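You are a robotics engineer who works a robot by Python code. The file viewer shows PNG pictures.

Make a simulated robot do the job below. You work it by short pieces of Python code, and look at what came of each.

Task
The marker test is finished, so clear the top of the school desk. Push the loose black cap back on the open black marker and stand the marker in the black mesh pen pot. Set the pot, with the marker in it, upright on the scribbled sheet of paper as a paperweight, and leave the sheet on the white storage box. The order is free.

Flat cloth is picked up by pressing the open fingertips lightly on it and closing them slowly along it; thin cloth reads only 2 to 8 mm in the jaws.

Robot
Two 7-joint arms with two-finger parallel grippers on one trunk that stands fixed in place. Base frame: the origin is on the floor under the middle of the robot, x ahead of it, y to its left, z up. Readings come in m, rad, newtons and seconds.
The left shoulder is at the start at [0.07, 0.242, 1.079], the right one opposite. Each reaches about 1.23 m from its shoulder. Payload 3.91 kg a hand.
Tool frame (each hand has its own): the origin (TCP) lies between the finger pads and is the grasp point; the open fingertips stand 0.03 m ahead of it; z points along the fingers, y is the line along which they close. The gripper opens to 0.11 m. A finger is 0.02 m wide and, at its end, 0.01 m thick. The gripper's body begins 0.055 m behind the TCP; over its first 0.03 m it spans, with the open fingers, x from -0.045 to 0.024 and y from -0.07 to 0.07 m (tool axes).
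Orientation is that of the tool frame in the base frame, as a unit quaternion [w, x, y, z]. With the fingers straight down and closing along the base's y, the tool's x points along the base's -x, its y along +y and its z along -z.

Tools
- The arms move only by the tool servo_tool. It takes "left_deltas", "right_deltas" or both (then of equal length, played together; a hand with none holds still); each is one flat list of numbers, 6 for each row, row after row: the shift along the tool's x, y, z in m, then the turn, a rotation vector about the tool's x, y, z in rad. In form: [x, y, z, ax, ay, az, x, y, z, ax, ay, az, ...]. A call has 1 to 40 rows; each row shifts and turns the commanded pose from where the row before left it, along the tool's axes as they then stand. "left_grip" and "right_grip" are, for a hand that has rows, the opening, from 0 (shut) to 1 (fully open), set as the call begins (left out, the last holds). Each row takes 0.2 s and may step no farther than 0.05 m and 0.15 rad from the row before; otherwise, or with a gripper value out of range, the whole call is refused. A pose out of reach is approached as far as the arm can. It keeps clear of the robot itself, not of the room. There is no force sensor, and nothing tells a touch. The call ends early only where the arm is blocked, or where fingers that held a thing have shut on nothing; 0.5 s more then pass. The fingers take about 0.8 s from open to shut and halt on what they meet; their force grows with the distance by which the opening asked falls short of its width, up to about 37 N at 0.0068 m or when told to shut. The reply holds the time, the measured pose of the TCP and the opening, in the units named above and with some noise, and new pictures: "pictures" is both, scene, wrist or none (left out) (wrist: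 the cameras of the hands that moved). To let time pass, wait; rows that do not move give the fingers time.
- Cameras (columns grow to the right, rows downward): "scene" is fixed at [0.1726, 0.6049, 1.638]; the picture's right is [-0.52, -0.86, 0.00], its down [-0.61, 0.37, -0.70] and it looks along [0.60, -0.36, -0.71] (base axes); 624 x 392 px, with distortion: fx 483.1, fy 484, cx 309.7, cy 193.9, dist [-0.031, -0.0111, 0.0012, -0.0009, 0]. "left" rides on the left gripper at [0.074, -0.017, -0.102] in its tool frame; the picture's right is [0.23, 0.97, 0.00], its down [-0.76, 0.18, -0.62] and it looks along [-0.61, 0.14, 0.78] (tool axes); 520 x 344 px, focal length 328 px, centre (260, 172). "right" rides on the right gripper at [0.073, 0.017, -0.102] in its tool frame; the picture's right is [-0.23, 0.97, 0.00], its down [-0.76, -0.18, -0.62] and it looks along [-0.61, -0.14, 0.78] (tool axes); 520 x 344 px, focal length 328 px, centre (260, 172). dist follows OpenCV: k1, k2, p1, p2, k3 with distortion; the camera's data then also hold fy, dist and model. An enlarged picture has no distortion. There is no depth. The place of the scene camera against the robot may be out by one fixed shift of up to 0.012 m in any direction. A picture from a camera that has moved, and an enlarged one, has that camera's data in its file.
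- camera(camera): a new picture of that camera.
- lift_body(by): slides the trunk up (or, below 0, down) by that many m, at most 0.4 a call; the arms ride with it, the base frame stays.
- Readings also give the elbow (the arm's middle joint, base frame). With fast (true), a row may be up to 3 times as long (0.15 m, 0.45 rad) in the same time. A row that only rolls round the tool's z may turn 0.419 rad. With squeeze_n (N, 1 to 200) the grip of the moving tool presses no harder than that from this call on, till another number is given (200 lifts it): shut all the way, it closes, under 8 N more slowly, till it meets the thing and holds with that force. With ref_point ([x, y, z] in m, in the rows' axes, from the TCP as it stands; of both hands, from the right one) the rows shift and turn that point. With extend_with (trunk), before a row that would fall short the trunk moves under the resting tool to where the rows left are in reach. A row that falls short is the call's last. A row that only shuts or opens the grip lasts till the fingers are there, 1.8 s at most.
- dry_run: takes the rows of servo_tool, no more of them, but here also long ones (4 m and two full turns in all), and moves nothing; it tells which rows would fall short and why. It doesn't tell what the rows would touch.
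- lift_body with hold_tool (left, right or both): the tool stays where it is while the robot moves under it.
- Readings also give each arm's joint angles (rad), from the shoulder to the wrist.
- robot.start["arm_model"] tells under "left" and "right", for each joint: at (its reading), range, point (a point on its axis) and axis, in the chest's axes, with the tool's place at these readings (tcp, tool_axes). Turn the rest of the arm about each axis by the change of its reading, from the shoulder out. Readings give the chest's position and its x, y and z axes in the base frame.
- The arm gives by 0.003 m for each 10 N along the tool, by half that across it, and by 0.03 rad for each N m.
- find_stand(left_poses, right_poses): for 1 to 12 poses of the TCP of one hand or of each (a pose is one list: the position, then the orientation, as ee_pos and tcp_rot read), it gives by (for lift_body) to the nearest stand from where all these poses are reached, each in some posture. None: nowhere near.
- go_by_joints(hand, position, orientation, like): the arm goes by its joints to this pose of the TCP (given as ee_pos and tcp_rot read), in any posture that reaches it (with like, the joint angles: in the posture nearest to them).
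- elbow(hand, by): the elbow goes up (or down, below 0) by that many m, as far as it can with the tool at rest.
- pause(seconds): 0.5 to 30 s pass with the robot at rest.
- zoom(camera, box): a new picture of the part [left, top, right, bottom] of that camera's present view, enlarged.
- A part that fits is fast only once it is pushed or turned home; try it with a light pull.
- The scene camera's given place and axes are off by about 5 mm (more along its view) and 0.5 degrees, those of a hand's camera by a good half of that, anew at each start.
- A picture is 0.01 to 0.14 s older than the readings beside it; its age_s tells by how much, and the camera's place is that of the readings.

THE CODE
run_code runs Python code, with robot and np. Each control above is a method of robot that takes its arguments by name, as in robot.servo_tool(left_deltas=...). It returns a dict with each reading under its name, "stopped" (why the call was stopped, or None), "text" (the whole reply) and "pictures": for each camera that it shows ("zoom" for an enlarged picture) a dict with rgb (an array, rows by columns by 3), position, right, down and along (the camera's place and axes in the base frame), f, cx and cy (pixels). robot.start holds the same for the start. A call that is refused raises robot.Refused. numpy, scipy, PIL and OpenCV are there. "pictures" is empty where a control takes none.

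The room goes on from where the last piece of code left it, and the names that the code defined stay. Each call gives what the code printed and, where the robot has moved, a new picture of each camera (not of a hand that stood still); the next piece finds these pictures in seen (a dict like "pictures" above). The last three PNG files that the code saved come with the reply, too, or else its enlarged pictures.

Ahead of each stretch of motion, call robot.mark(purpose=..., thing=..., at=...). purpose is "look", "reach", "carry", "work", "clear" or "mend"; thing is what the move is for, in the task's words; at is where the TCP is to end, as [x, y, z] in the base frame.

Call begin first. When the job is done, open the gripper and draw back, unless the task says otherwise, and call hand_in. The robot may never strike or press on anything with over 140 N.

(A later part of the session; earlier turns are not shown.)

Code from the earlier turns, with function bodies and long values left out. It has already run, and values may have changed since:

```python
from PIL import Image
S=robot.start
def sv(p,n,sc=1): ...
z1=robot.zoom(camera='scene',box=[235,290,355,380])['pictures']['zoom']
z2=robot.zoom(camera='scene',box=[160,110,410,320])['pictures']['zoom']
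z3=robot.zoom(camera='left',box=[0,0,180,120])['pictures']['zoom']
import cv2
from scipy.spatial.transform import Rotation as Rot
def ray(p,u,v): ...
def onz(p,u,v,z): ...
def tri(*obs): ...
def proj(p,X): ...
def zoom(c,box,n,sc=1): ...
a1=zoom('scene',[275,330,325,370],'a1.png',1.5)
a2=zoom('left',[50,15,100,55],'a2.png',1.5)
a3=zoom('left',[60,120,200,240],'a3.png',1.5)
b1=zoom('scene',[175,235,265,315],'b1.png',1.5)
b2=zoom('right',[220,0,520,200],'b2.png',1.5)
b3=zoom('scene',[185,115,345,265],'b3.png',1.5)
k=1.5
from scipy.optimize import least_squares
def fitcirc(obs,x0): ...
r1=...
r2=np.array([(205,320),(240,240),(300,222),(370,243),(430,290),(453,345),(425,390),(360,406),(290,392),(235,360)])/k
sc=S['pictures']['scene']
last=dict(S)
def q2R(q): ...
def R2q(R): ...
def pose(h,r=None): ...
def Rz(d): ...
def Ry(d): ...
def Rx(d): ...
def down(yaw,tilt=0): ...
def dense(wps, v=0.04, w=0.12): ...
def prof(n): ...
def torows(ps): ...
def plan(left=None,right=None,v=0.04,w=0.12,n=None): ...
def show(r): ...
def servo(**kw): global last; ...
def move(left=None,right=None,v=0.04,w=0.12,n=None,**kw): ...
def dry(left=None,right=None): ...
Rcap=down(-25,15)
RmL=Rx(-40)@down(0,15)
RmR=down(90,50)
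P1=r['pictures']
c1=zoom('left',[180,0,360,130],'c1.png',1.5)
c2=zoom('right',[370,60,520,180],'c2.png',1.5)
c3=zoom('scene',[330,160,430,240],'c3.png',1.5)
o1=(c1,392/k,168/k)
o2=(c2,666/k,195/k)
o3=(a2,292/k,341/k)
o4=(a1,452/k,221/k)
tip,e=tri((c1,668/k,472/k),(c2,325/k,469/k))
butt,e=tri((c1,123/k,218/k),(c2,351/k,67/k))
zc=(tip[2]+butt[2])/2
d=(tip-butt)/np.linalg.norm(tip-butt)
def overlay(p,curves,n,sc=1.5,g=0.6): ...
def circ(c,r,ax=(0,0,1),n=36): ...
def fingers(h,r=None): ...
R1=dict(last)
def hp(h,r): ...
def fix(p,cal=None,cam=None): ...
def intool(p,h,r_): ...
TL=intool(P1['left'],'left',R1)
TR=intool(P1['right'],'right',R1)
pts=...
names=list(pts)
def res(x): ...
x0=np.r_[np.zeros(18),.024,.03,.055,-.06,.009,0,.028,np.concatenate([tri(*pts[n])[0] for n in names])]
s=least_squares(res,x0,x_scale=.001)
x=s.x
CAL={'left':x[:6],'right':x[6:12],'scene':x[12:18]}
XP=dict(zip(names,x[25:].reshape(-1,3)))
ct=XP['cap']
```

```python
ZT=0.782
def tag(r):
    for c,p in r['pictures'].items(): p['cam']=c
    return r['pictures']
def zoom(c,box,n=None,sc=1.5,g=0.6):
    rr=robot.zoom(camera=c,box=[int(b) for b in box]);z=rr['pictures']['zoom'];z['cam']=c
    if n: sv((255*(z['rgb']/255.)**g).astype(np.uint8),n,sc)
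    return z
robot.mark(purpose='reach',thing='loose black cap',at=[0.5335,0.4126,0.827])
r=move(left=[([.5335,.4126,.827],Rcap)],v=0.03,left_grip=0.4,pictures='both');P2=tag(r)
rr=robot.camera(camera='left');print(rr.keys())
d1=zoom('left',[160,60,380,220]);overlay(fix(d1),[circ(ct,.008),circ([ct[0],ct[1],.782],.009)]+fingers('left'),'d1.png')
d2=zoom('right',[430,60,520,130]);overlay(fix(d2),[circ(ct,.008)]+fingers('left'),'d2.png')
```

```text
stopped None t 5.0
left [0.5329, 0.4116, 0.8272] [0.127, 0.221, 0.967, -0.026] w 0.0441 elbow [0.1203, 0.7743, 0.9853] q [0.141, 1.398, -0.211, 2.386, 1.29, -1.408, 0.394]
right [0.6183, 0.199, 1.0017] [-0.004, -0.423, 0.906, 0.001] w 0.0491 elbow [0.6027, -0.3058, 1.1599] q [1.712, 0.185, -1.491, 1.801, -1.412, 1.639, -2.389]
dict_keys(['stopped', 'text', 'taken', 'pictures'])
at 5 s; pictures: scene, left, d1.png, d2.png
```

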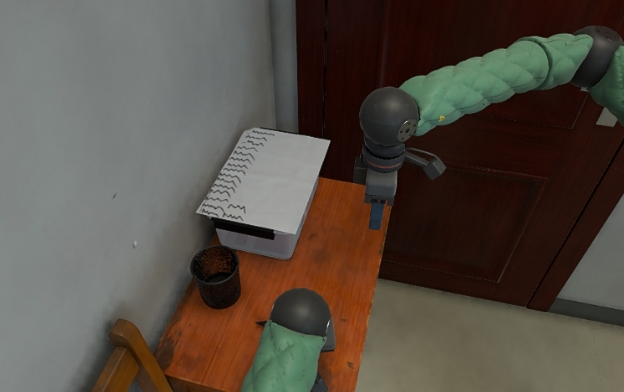

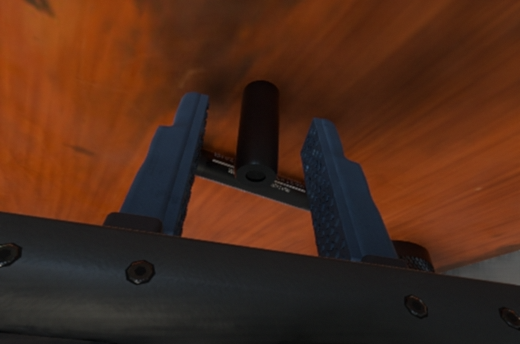

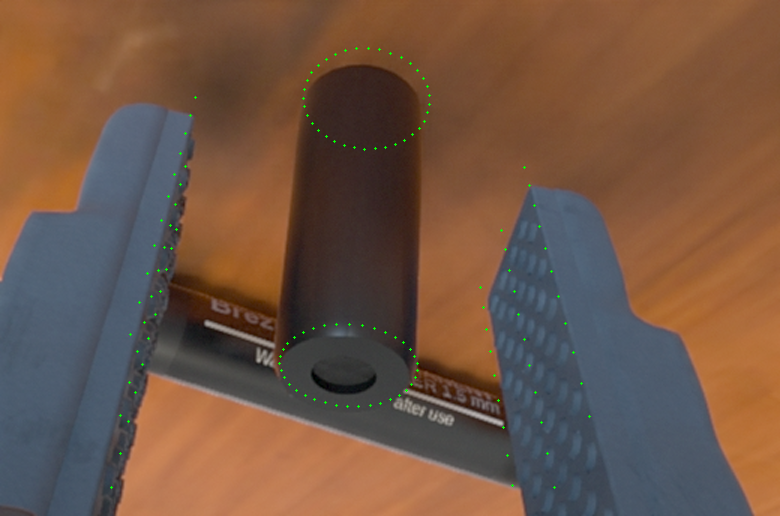

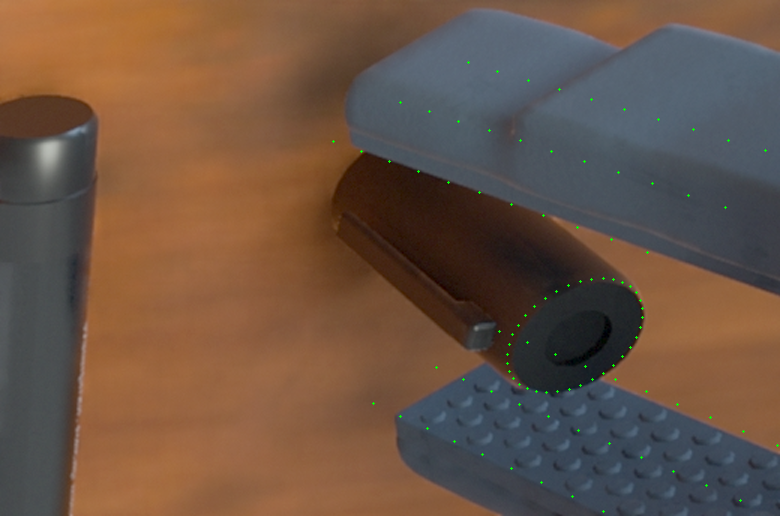

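```python
r=servo(left_deltas=[0.]*6,left_grip=0.0,pictures='wrist');P3=tag(r)
d3=zoom('left',[180,60,340,210],'d3.png')
d4=zoom('right',[430,60,520,130],'d4.png')
RG=dict(last)
```

```text
stopped None t 5.7
left [0.5336, 0.4117, 0.8268] [0.126, 0.221, 0.967, -0.026] w 0.0175 elbow [0.1212, 0.7764, 0.9818] q [0.145, 1.395, -0.213, 2.384, 1.293, -1.412, 0.393]
right [0.6183, 0.1989, 1.0017] [-0.004, -0.423, 0.906, 0.001] w 0.0491 elbow [0.6027, -0.3058, 1.1599] q [1.712, 0.185, -1.491, 1.801, -1.412, 1.639, -2.389]
at 6 s; pictures: scene, left, d3.png, d4.png
```

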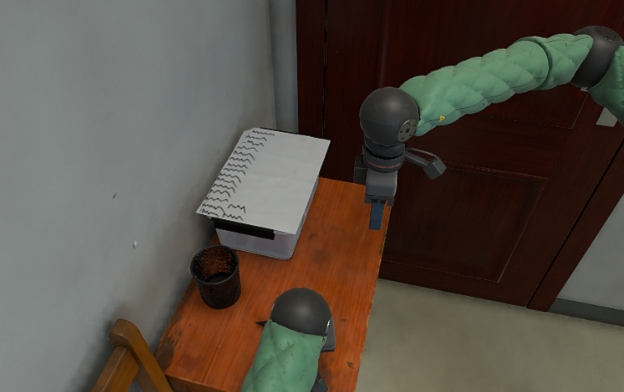

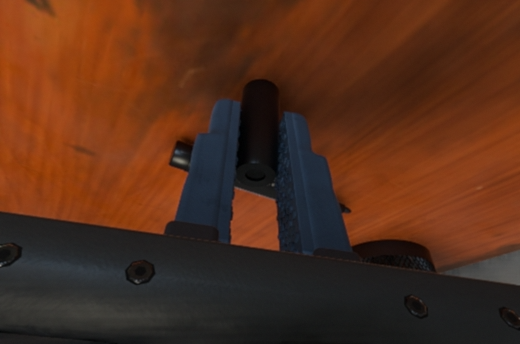

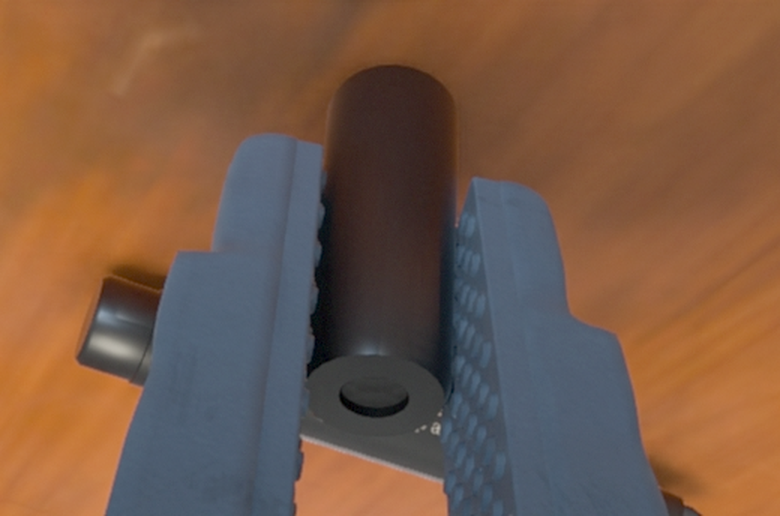

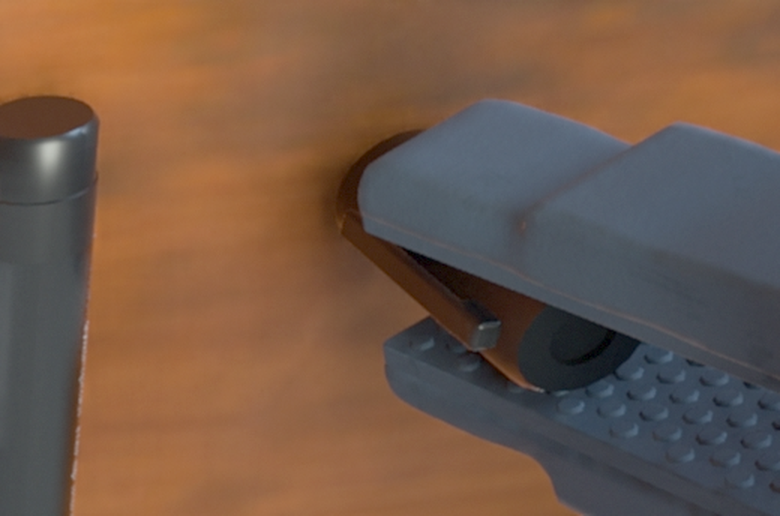

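```python
tL,RL=pose('left')
capT=RL.T@(ct-tL);capM=RL.T@(np.array([ct[0],ct[1],.7835])-tL);print('cap in tool',capT,capM)
d=XP['tip']-XP['butt'];d[2]=0;d/=np.linalg.norm(d);yawm=np.degrees(np.arctan2(d[1],d[0]));G=XP['butt']+.068*d;print(G,yawm)
Rmk=down(yawm,0)
robot.mark(purpose='reach',thing='open black marker',at=[float(G[0]),float(G[1]),0.813])
r=move(left=[([.535,.425,.885],Rot.from_rotvec(Rot.from_matrix(RmL@Rcap.T).as_rotvec()*.2).as_matrix()@Rcap),([.56,.555,1.02],RmL)],right=[([.612,.29,.975],Rmk),([G[0],G[1],.875],Rmk)],right_grip=0.4,pictures='both');P4=tag(r)
e1=zoom('right',[150,0,400,190]);overlay(fix(e1),[np.linspace(XP['butt'],XP['tip'],13)]+fingers('right'),'e1.png')
e2=zoom('left',[180,60,340,210],'e2.png')
```

```text
cap in tool [-0.0038  0.0009 -0.0015] [0.0079 0.0007 0.0427]
[0.6046 0.4089 0.7904] 50.294220562318166
stopped None t 9.1
left [0.5578, 0.5555, 1.0203] [0.124, -0.046, 0.931, -0.34] w 0.0175 elbow [0.0104, 0.7633, 1.2247] q [0.579, 1.895, -0.614, 2.037, 2.47, -1.033, 0.133]
right [0.6065, 0.4073, 0.8742] [0.003, -0.424, 0.906, -0.002] w 0.0433 elbow [0.5909, -0.0985, 1.0942] q [1.599, -0.197, -1.613, 1.44, -1.552, 1.524, -2.377]
at 9 s; pictures: scene, right, left, e1.png, e2.png
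```

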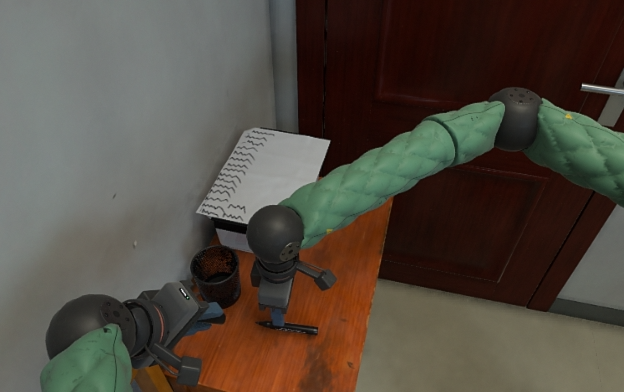

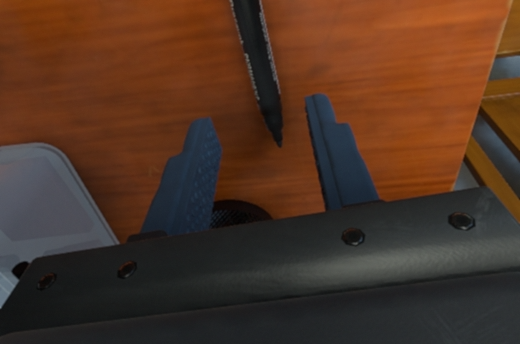

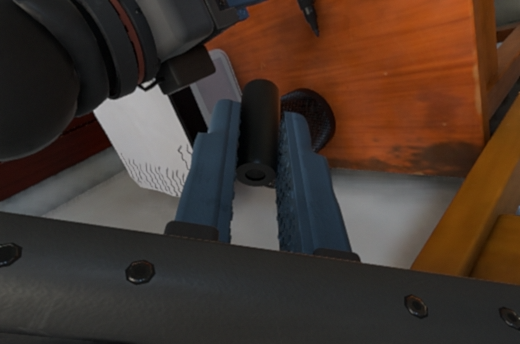

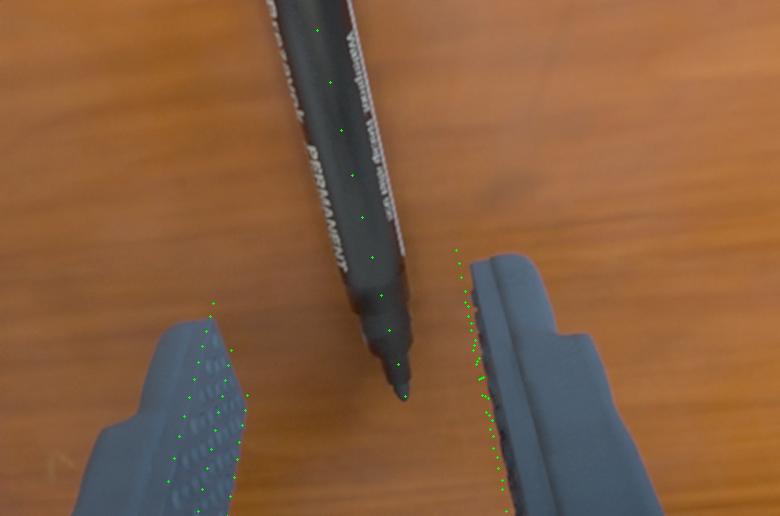

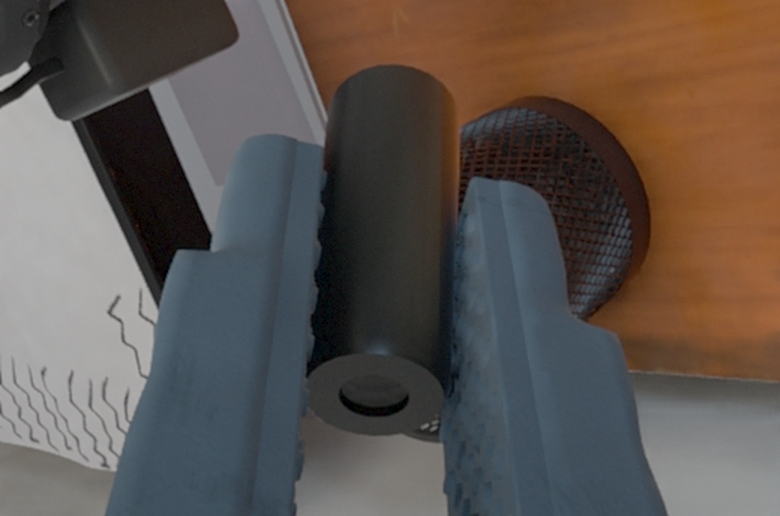

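```python
R4=dict(last)
print(tri((fix(e1),404/k,401/k),(fix(c2),325/k,469/k)),tri((fix(e1),404/k,401/k),(fix(P4['left']),318,37)))
r=move(right=[([G[0],G[1],.8135],Rmk)],v=0.025,pictures='wrist');P5=tag(r)
e3=zoom('right',[150,0,400,230]);overlay(fix(e3),[np.linspace(XP['butt'],XP['tip'],13)]+fingers('right'),'e1.png')
e4=zoom('scene',[245,300,325,350],'e2.png')
```

```text
(array([0.6393, 0.4502, 0.7912]), [0.0004, 0.0004]) (array([0.6391, 0.4503, 0.791 ]), [0.0006, 0.0006])
stopped None t 10.1
left [0.5578, 0.5557, 1.0201] [0.124, -0.046, 0.931, -0.34] w 0.0175 elbow [0.0104, 0.7633, 1.2247] q [0.581, 1.897, -0.616, 2.037, 2.47, -1.033, 0.133]
right [0.6051, 0.4089, 0.8144] [-0.001, -0.423, 0.906, 0.0] w 0.0433 elbow [0.5911, -0.0993, 1.0579] q [1.539, -0.206, -1.667, 1.426, -1.595, 1.47, -2.382]
at 10 s; pictures: scene, right, e1.png, e2.png
```

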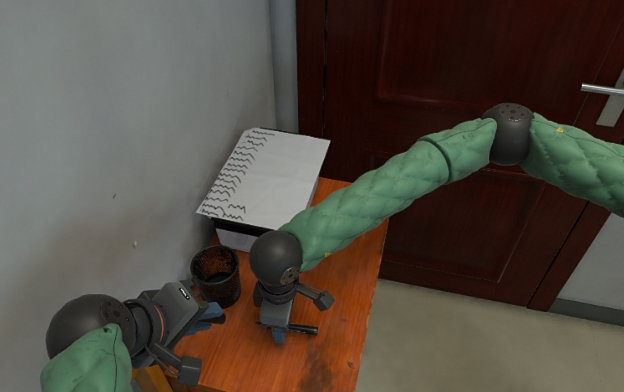

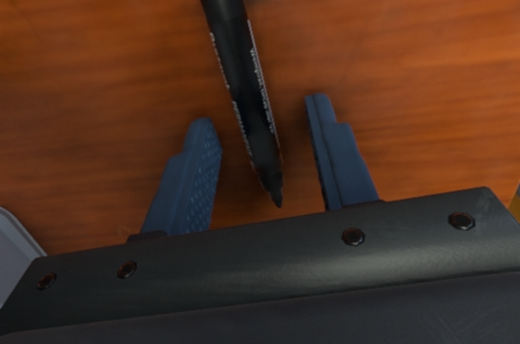

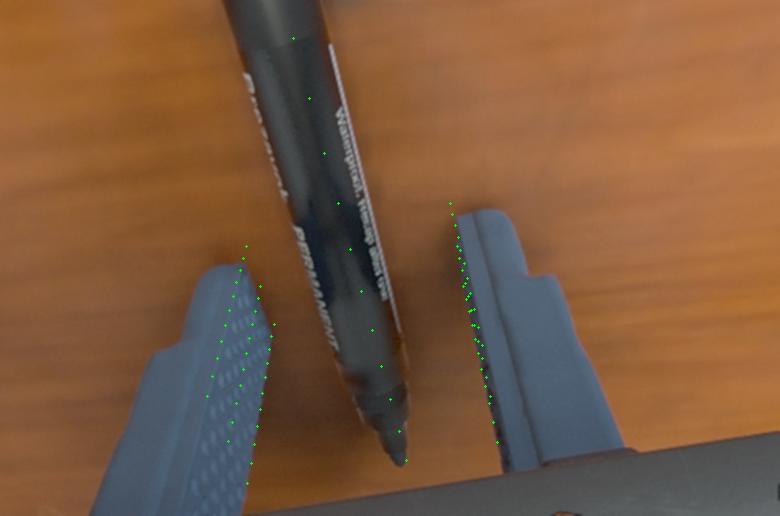

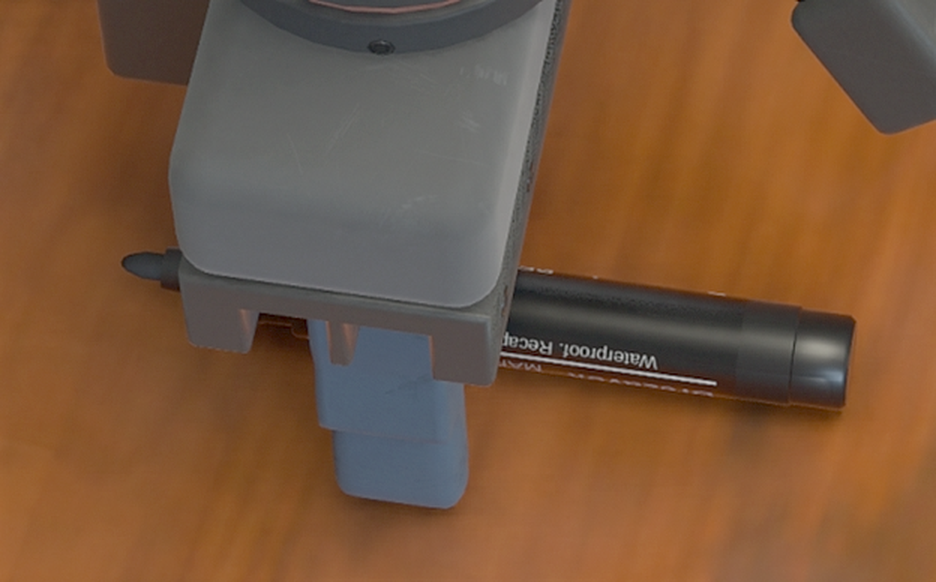

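```python
r=servo(right_deltas=[0,0,0.001,0,0,0]+[0.]*18,right_grip=0.0,pictures='wrist');P6=tag(r)
e3=zoom('right',[150,0,400,230]);overlay(fix(e3),[np.linspace(XP['butt'],XP['tip'],13)]+fingers('right'),'e1.png')
tR,RR=pose('right')
print(RR.T@(np.array([.6392,.4503,.791])-tR),RR.T@(np.array([.5612,.3566,.791])-tR))
tipT=np.array([-.055,0,.0225]);capM=np.array([.007,0,.0425]);capT=np.array([-.0045,0,-.0015]);mT=(capM-capT)/np.linalg.norm(capM-capT)
a=-RmR[:,0]
pR=np.array([.59,.385,.905]);tipW=pR+RmR@tipT;pL=tipW+a*.015-RmL@capM;print(tipW,pL,RmL@mT,a)
dry(left=[(pose('left')[0],RmL),(pL,RmL)],right=[([G[0],G[1],.85],Rmk),(pR,RmR)])
```

```text
stopped None t 11.4
left [0.5577, 0.5557, 1.0202] [0.124, -0.046, 0.931, -0.34] w 0.0175 elbow [0.0104, 0.7633, 1.2247] q [0.579, 1.895, -0.614, 2.037, 2.47, -1.033, 0.133]
right [0.604, 0.4099, 0.8134] [-0.002, -0.423, 0.906, 0.001] w 0.0145 elbow [0.591, -0.0959, 1.0567] q [1.538, -0.206, -1.669, 1.426, -1.593, 1.47, -2.382]
[-0.0536 -0.0011  0.0222] [ 0.0683 -0.0015  0.0226]
[0.59   0.4376 0.9327] [0.5858 0.4748 0.977 ] [ 0.0062 -0.6428 -0.766 ] [0.     0.6428 0.766 ]
every row is in reach
at 11 s; pictures: scene, right, e1.png
```

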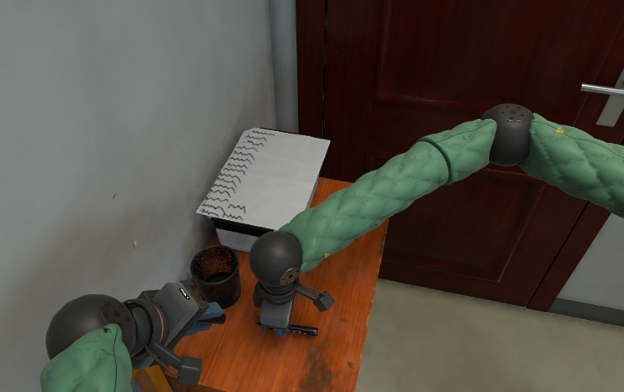

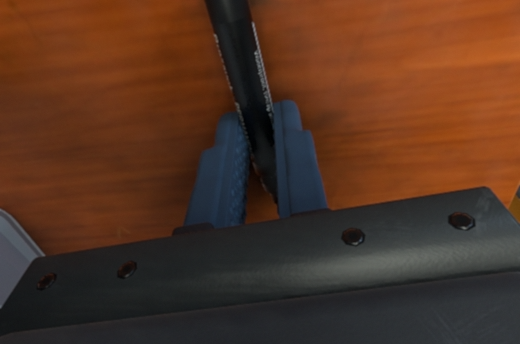

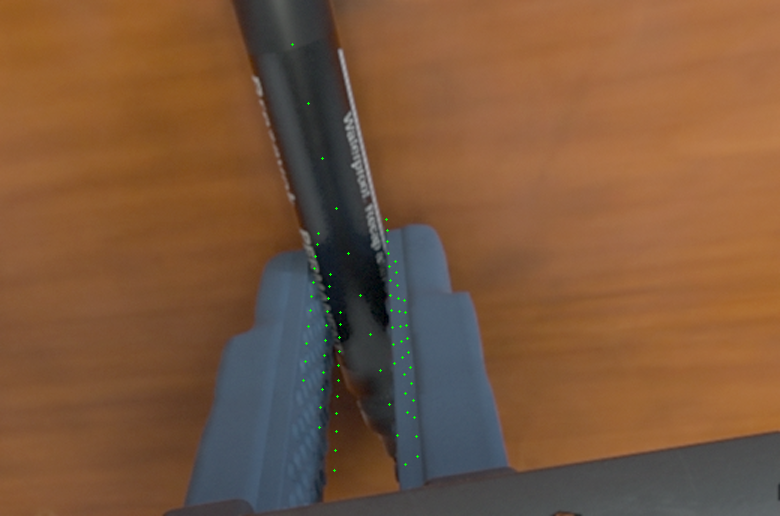

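```python
robot.mark(purpose='carry',thing='open black marker and its cap',at=[float(x) for x in pR])
Rmid=Rot.from_rotvec(Rot.from_matrix(RmR@Rmk.T).as_rotvec()*.1).as_matrix()@Rmk
r=move(left=[(pL,RmL)],right=[([G[0]-.002,G[1]-.003,.855],Rmid),(pR,RmR)],pictures='both');P7=tag(r)
def geo():
    tL,RL=pose('left');tR,RR=pose('right')
    return tR+RR@tipT,-RR[:,0],tL+RL@capM,RL@mT
def zat(c,X,hw,n=None,P=None):
    p=robot.camera(camera=c)['pictures'][c];u,v=proj(fix(p,cam=c),X);H,W=p['rgb'].shape[:2];hh=hw*H/W
    u=np.clip(u,hw,W-hw);v=np.clip(v,hh,H-hh)
    return zoom(c,[u-hw,v-hh,u+hw,v+hh],n)
tw,aw,mw,md=geo();print(tw,aw,mw,md)
f1=zat('left',tw,100);f2=zat('scene',tw,52);f3=zat('right',tw,90)
for z,n in((f1,'f1.png'),(f2,'f2.png'),(f3,'f3.png')): overlay(fix(z),[np.linspace(tw,tw-.12*aw,13),circ(mw,.009,md,20),np.linspace(mw,mw-.04*md,5)],n)
```

```text
stopped None t 14.2
left [0.5861, 0.4748, 0.9754] [0.124, -0.046, 0.931, -0.34] w 0.0175 elbow [0.0641, 0.7774, 1.1644] q [0.433, 1.749, -0.45, 2.117, 2.267, -0.948, 0.351]
right [0.5901, 0.3839, 0.9038] [-0.3, 0.643, -0.637, -0.3] w 0.0145 elbow [0.6055, -0.2662, 0.9873] q [1.395, 0.11, -1.487, 1.812, -1.854, 0.801, -2.993]
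[0.5896 0.4364 0.9317] [-0.0077  0.6397  0.7686] [0.5905 0.4472 0.9426] [ 0.0097 -0.6445 -0.7645]
at 14 s; pictures: scene, right, left, f1.png, f2.png, f3.png
```

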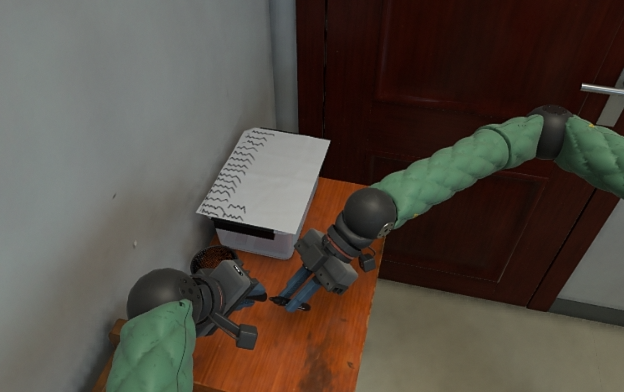

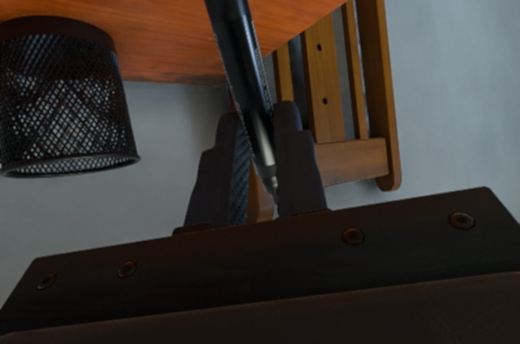

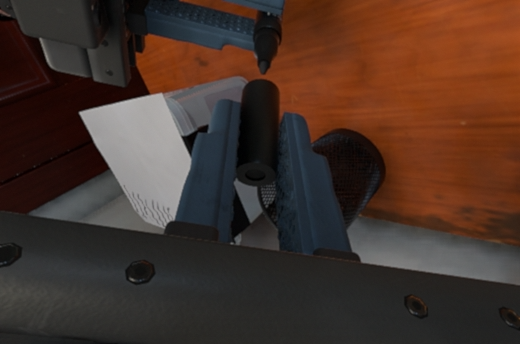

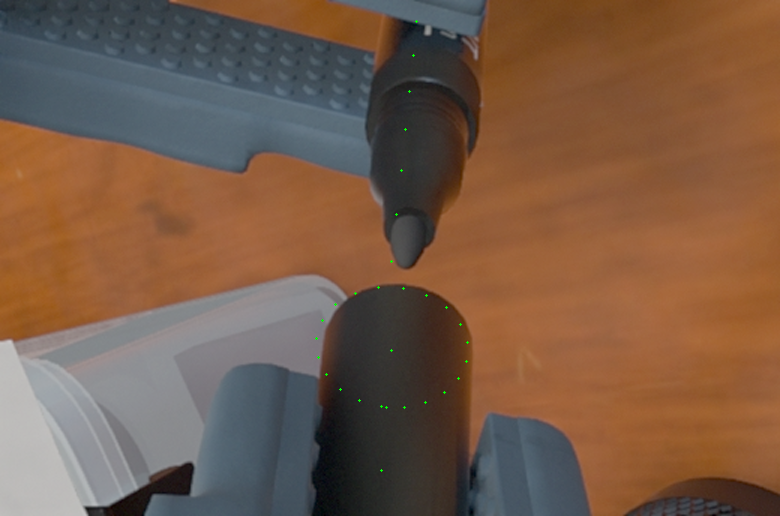

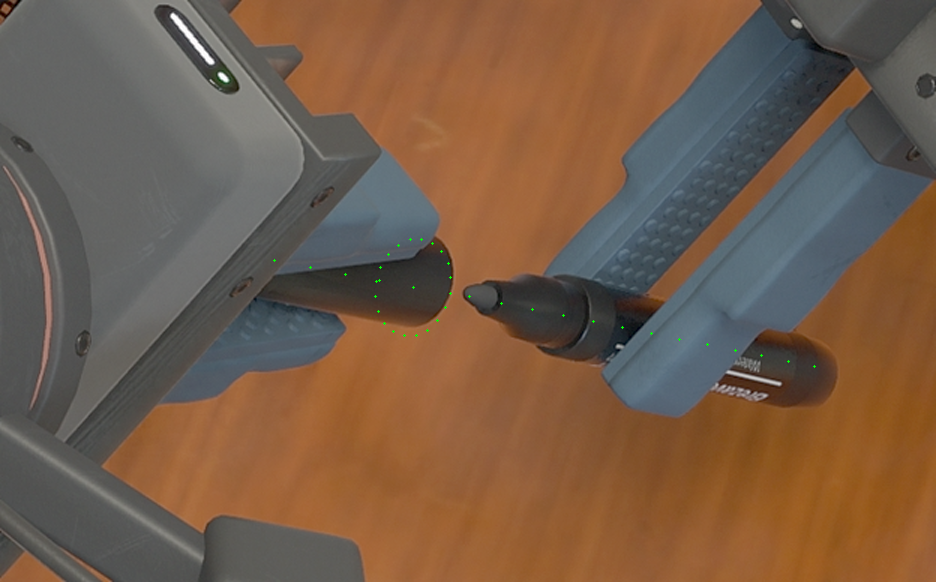

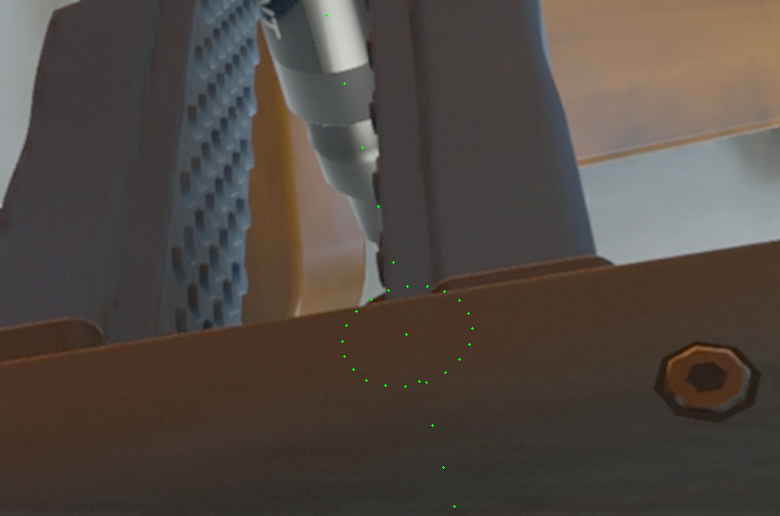

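```python
F1,F2=fix(f1),fix(f2)
def plane(p,a_,b_):
    o,d1=ray(p,a_[0]/k,a_[1]/k);_,d2=ray(p,b_[0]/k,b_[1]/k);n=np.cross(d1,d2);return o,n/np.linalg.norm(n)
oa,na=plane(F1,(405,266),(423,125));ob,nb=plane(F2,(464,294),(800,368))
ax=np.cross(na,nb);ax/=np.linalg.norm(ax);ax*=np.sign(ax[2]);print('marker axis',ax,'angle between views',np.degrees(np.arccos(abs(na@nb))))
T,e=tri((F1,405/k,266/k),(F2,464/k,294/k));print('tip',T,e)
M,e=tri((F1,397/k,346/k),(F2,415/k,280/k));print('mouth',M,e)
v=M-T;print('along',v@ax,'lateral',v-(v@ax)*ax,'plane dists',(M-oa)@na,(M-ob)@nb)
E2=dict(F1);E2.update({a_:e2[a_] for a_ in('f','cx','cy')})
o,dd=ray(E2,374/k,394/k);_,dm=ray(F1,397/k,346/k);nc=np.cross(dd,dm);nc/=np.linalg.norm(nc);print('cap plane vs marker axis deg',np.degrees(nc@ax),np.degrees(nc@aw),np.degrees(nc@md))
print('angle',np.degrees(np.arccos(-md@ax)))
g1=zat('left',tw,70);g2=zat('scene',tw,40)
for z,n in((F1,'f1.png'),(F2,'f2.png')): overlay(z,[np.linspace(T+.05*ax,T-.12*ax,18),circ(M,.0088,ax,24),circ(T-.031*ax,.0087,ax,24)],n)
```

```text
marker axis [-0.0192  0.6227  0.7823] angle between views 30.571633975515795
tip [0.5926 0.436  0.9276] [0.0002, 0.0002]
mouth [0.594  0.445  0.9381] [0.0002, 0.0002]
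along 0.013837342852303942 lateral [ 0.0017  0.0004 -0.0003] plane dists 0.0003206821799715969 -0.0005469389377180465
cap plane vs marker axis deg -2.116266685502279 -0.9965811427940424 0.6185657932756577
angle 1.7043895012600752
at 14 s; pictures: f1.png, f2.png
```

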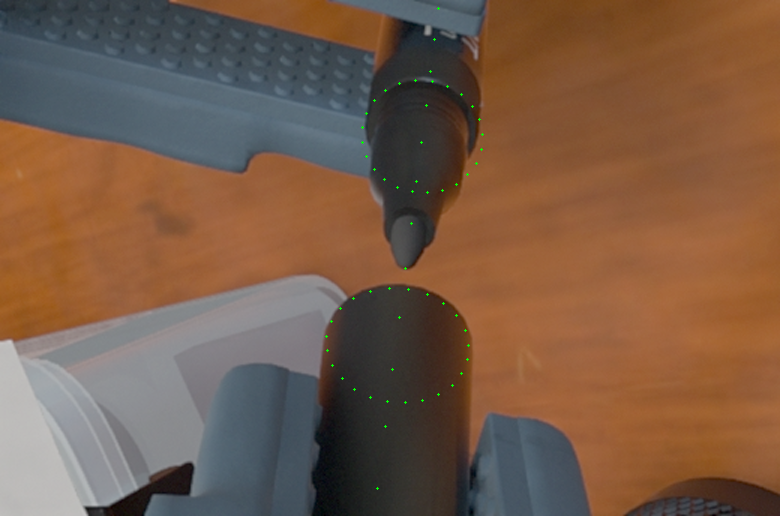

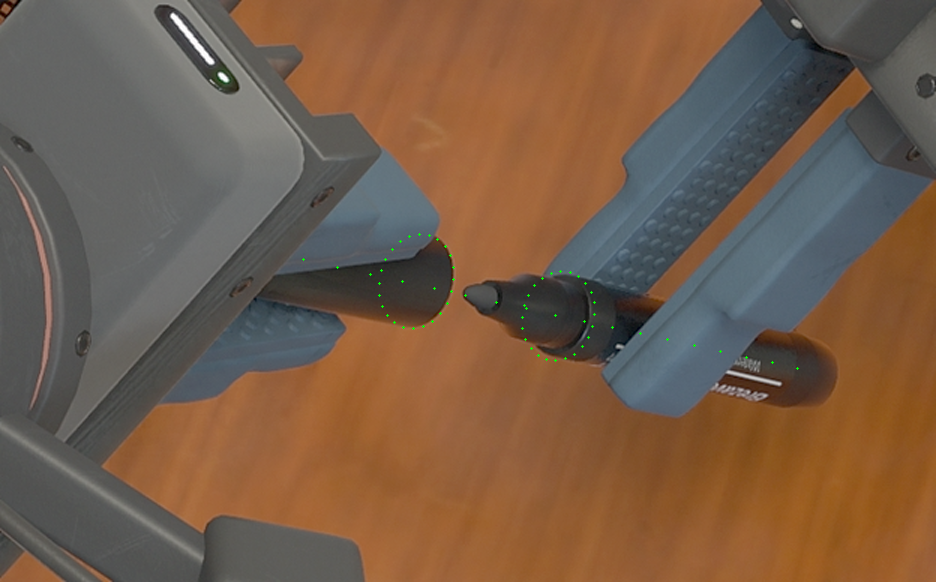

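```python
axm=(ax*.7+aw*.3);axm/=np.linalg.norm(axm)
tL,RL=pose('left')
dR=Rot.from_rotvec(np.cross(md,-ax)*.9).as_matrix()
Mn=mw+np.array([-.0013,-.0002,.0002])-axm*.030
RLn=dR@RL;pn=Mn-RLn@capM
robot.mark(purpose='work',thing='push the black cap on the marker',at=[float(x) for x in pn-axm*.02])
r=move(left=[(pn,RLn)],v=0.008,pictures='wrist');tag(r)
tw,aw,mw,md=geo();print(tw,aw,mw,md)
f1=zat('left',tw,80,'f1.png');f2=zat('scene',tw-.02*aw,52,'f2.png');f3=zat('right',tw-.02*aw,70,'f3.png')
```

```text
stopped None t 16.3
left [0.5859, 0.4543, 0.955] [0.129, -0.046, 0.935, -0.328] w 0.0175 elbow [0.0748, 0.7839, 1.153] q [0.398, 1.719, -0.433, 2.159, 2.166, -0.913, 0.422]
right [0.5901, 0.3838, 0.9037] [-0.3, 0.643, -0.638, -0.299] w 0.0145 elbow [0.6055, -0.2662, 0.9873] q [1.395, 0.11, -1.487, 1.812, -1.854, 0.801, -2.991]
[0.5897 0.4363 0.9315] [-0.007   0.6411  0.7674] [0.5907 0.4276 0.9216] [ 0.019  -0.6247 -0.7806]
at 16 s; pictures: scene, left, f1.png, f2.png, f3.png
```

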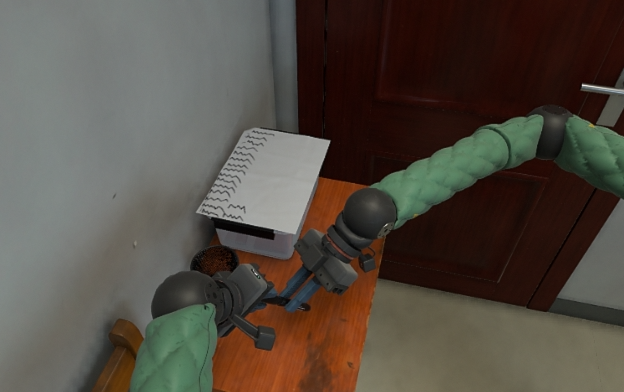

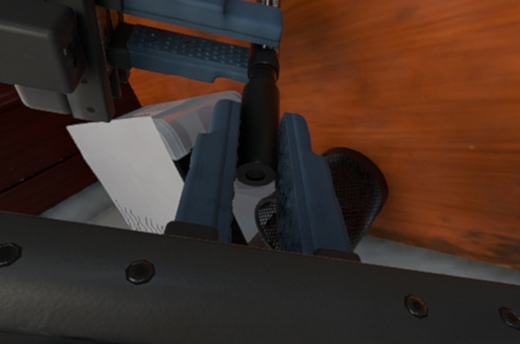

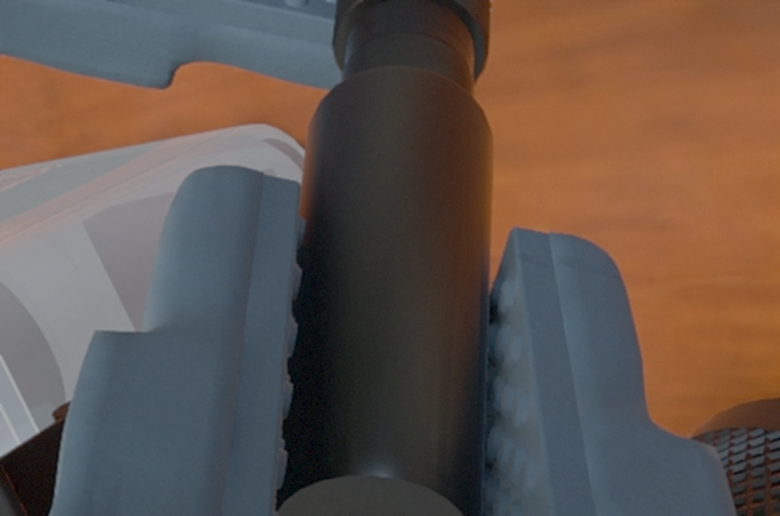

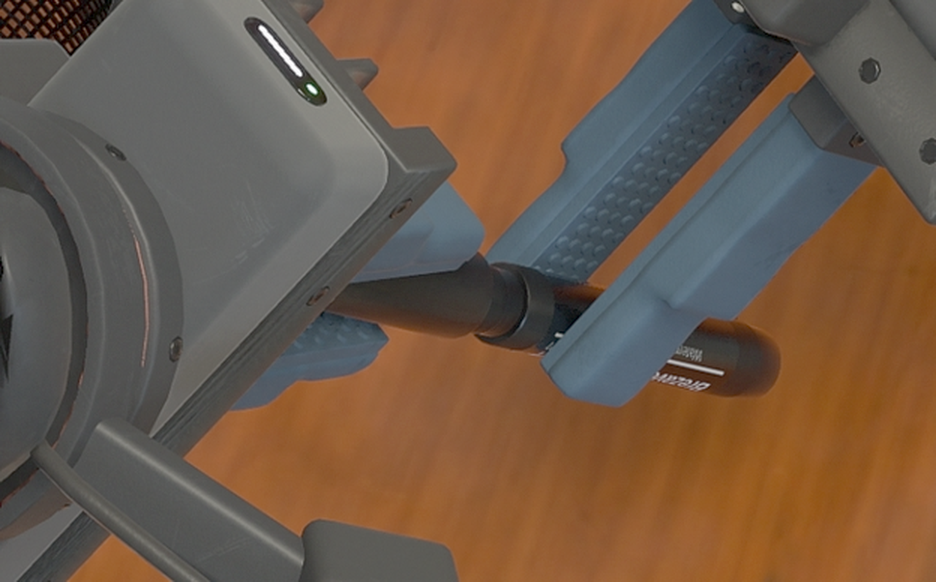

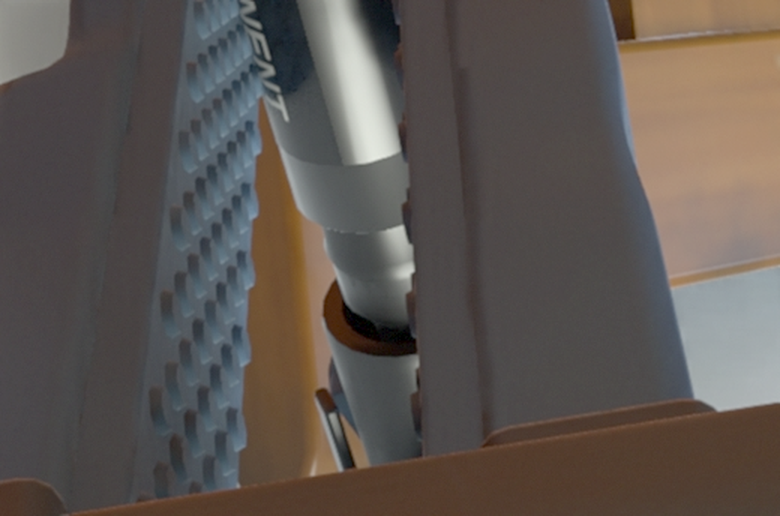

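```python
def rel(h,steps):
    _,R=pose(h);o=[]
    for s_ in steps: o+=list(R.T@np.array(s_,float))+[0,0,0]
    return [float(x) for x in o]
pL0,_=pose('left');pR0,RR0=pose('right')
def rep():
    tw,aw,mw,md=geo();print('left adv',(pL0-pose('left')[0])@axm,'right give',(pR0-pose('right')[0])@axm,'rot',Rot.from_matrix(RR0.T@pose('right')[1]).as_rotvec(),'depth',(tw-mw)@aw,'lat',(mw-tw)-((mw-tw)@aw)*aw)
    return zoom('left',[170,30,350,200],'f1.png'),zoom('scene',[240,270,340,335],'f2.png'),zoom('right',[170,90,350,220],'f3.png')
r=servo(left_deltas=rel('left',[np.array([-.001,0,0])-axm*.002]+[-axm*.004]*4+[-axm*.003]*2+[-axm*.002]))
h1=rep()
```

```text
stopped None t 18.1
left [0.5858, 0.4421, 0.9387] [0.131, -0.047, 0.935, -0.328] w 0.0175 elbow [0.087, 0.7807, 1.1395] q [0.379, 1.696, -0.431, 2.176, 2.119, -0.89, 0.454]
right [0.5901, 0.3809, 0.9015] [-0.296, 0.646, -0.638, -0.297] w 0.0145 elbow [0.6052, -0.2668, 0.9874] q [1.395, 0.113, -1.491, 1.813, -1.85, 0.805, -2.997]
left adv 0.02034248020822646 right give 0.003532705509810478 rot [-0.0044  0.0095 -0.0026] depth 0.02976967495626609 lat [ 0.0011  0.001  -0.0008]
at 18 s; pictures: scene, right, left, f1.png, f2.png, f3.png
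```

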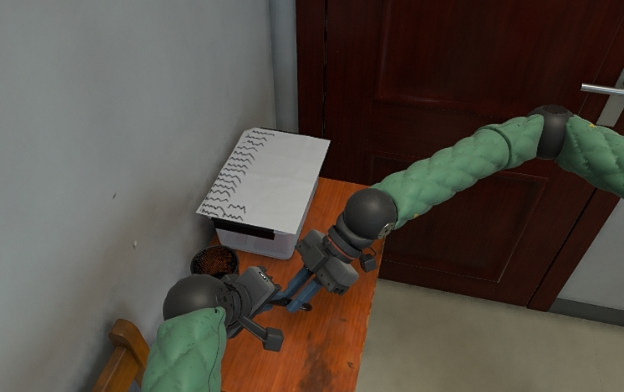

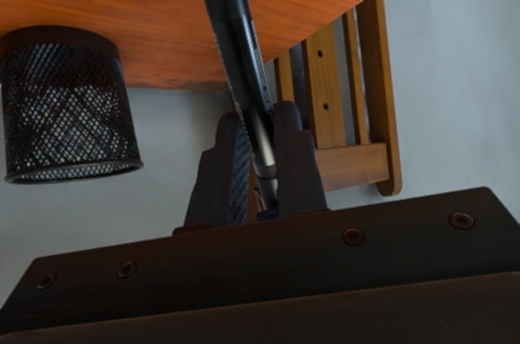

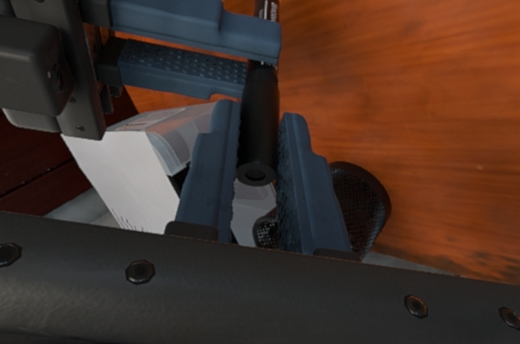

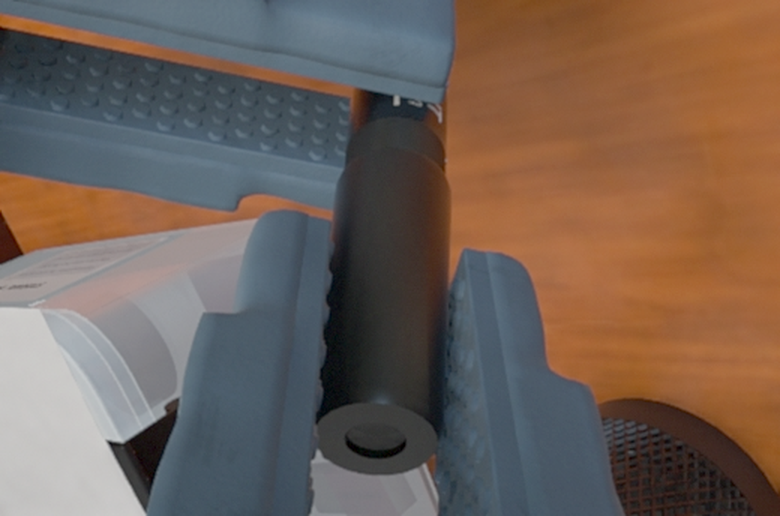

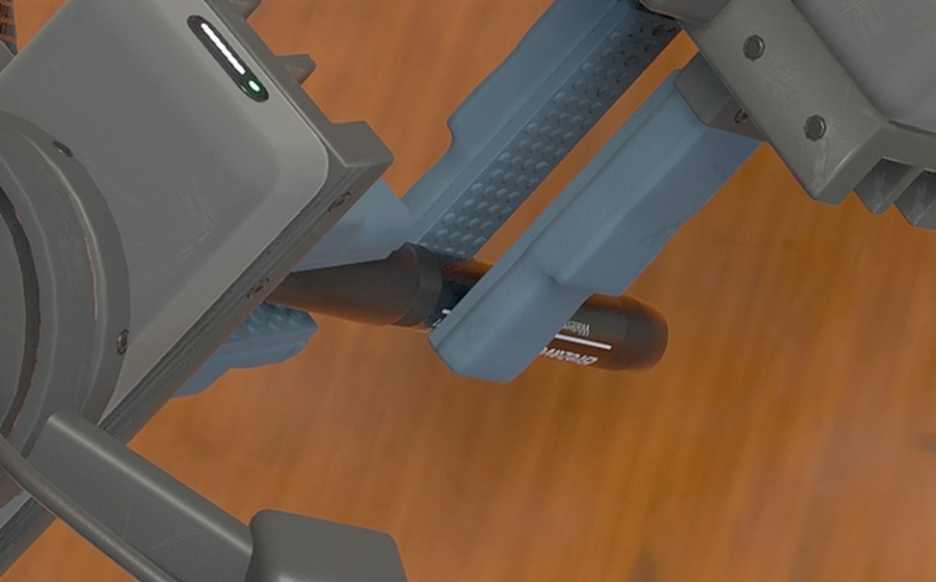

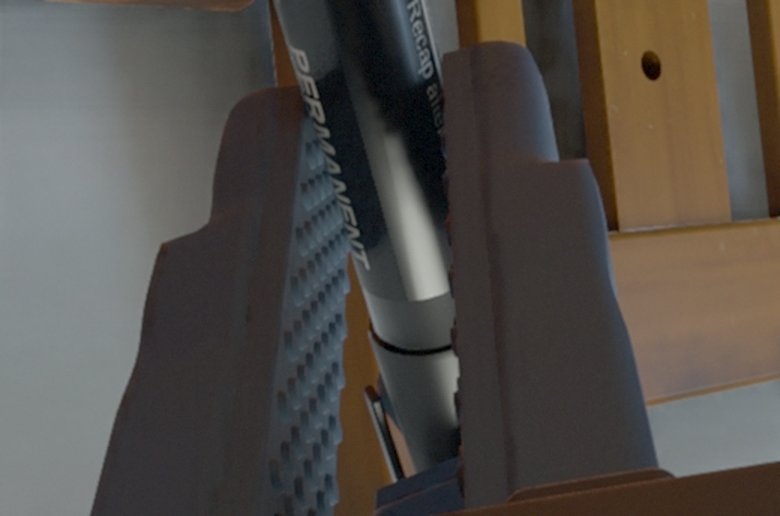

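```python
s0=zoom('right',[240,155,295,200],'s0.png')
r=servo(left_deltas=rel('left',[-axm*.002]*3))
tw,aw,mw,md=geo();print('left adv',(pL0-pose('left')[0])@axm,'right give',(pR0-pose('right')[0])@axm,'depth',(tw-mw)@aw)
s1=zoom('right',[240,155,295,200],'s1.png')
h2=zoom('left',[170,30,350,200],'f1.png')
```

```text
stopped None t 18.9
left [0.586, 0.4426, 0.9366] [0.133, -0.047, 0.935, -0.326] w 0.0175 elbow [0.0823, 0.7815, 1.1391] q [0.375, 1.691, -0.428, 2.18, 2.107, -0.887, 0.461]
right [0.5905, 0.3795, 0.8984] [-0.295, 0.645, -0.64, -0.295] w 0.0145 elbow [0.6059, -0.2695, 0.9871] q [1.396, 0.115, -1.494, 1.813, -1.848, 0.81, -2.997]
left adv 0.02166596012277998 right give 0.006830384446228956 depth 0.02763802526723865
at 19 s; pictures: scene, s0.png, s1.png, f1.png
```

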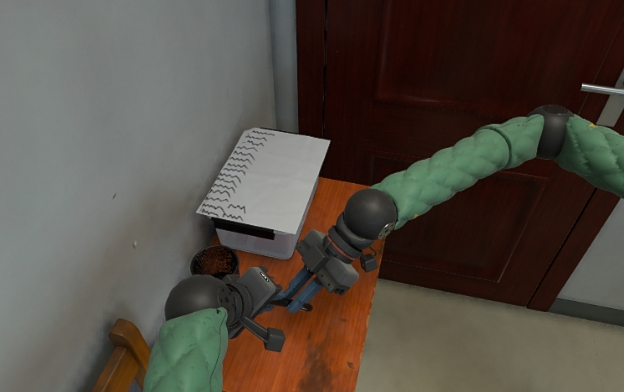

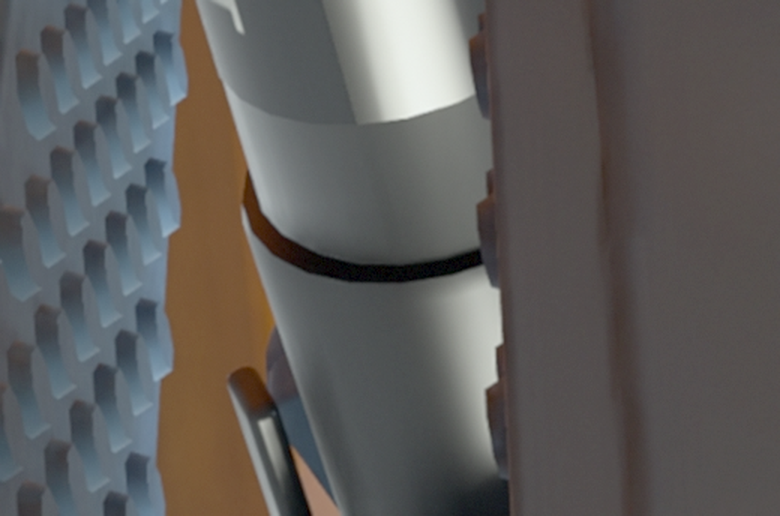

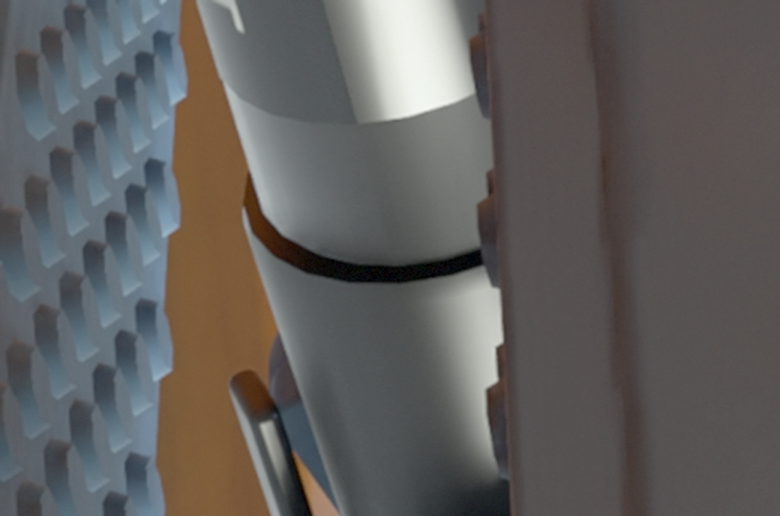

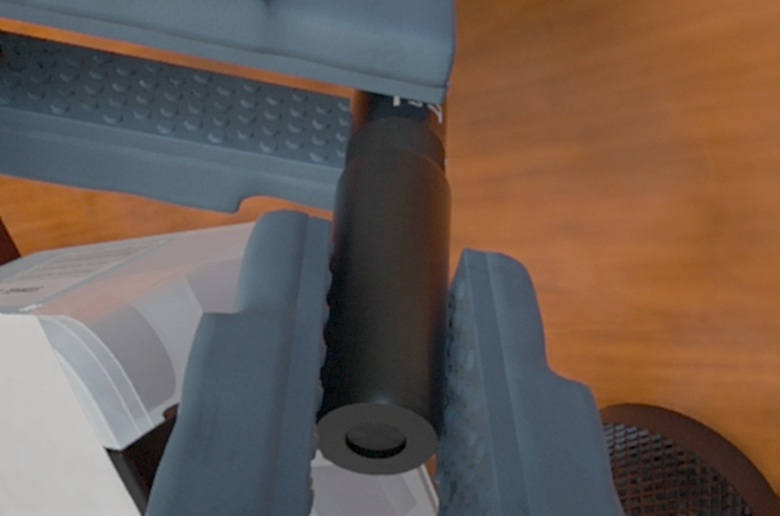

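```python
robot.mark(purpose='work',thing='light pull on the black cap',at=[float(x) for x in pose('left')[0]+axm*.006])
r=servo(left_deltas=rel('left',[axm*.004]*3+[axm*.003,axm*.0025]))
tw,aw,mw,md=geo();print('left adv',(pL0-pose('left')[0])@axm,'right give',(pR0-pose('right')[0])@axm,'depth',(tw-mw)@aw,Rot.from_matrix(RR0.T@pose('right')[1]).as_rotvec())
s1=zoom('right',[240,155,295,200],'s1.png')
h2=zoom('left',[170,30,350,200],'f1.png')
```

```text
stopped None t 20.2
left [0.5841, 0.4466, 0.943] [0.13, -0.047, 0.935, -0.326] w 0.0175 elbow [0.0806, 0.7805, 1.1403] q [0.386, 1.7, -0.429, 2.173, 2.128, -0.902, 0.449]
right [0.5897, 0.3835, 0.9044] [-0.298, 0.645, -0.637, -0.299] w 0.0145 elbow [0.6034, -0.2636, 0.9898] q [1.396, 0.108, -1.487, 1.812, -1.85, 0.805, -2.995]
left adv 0.014144251880160781 right give -0.00036270520391421337 depth 0.027617156439903402 [-0.0044  0.0031 -0.0026]
at 20 s; pictures: scene, right, left, s1.png, f1.png
```

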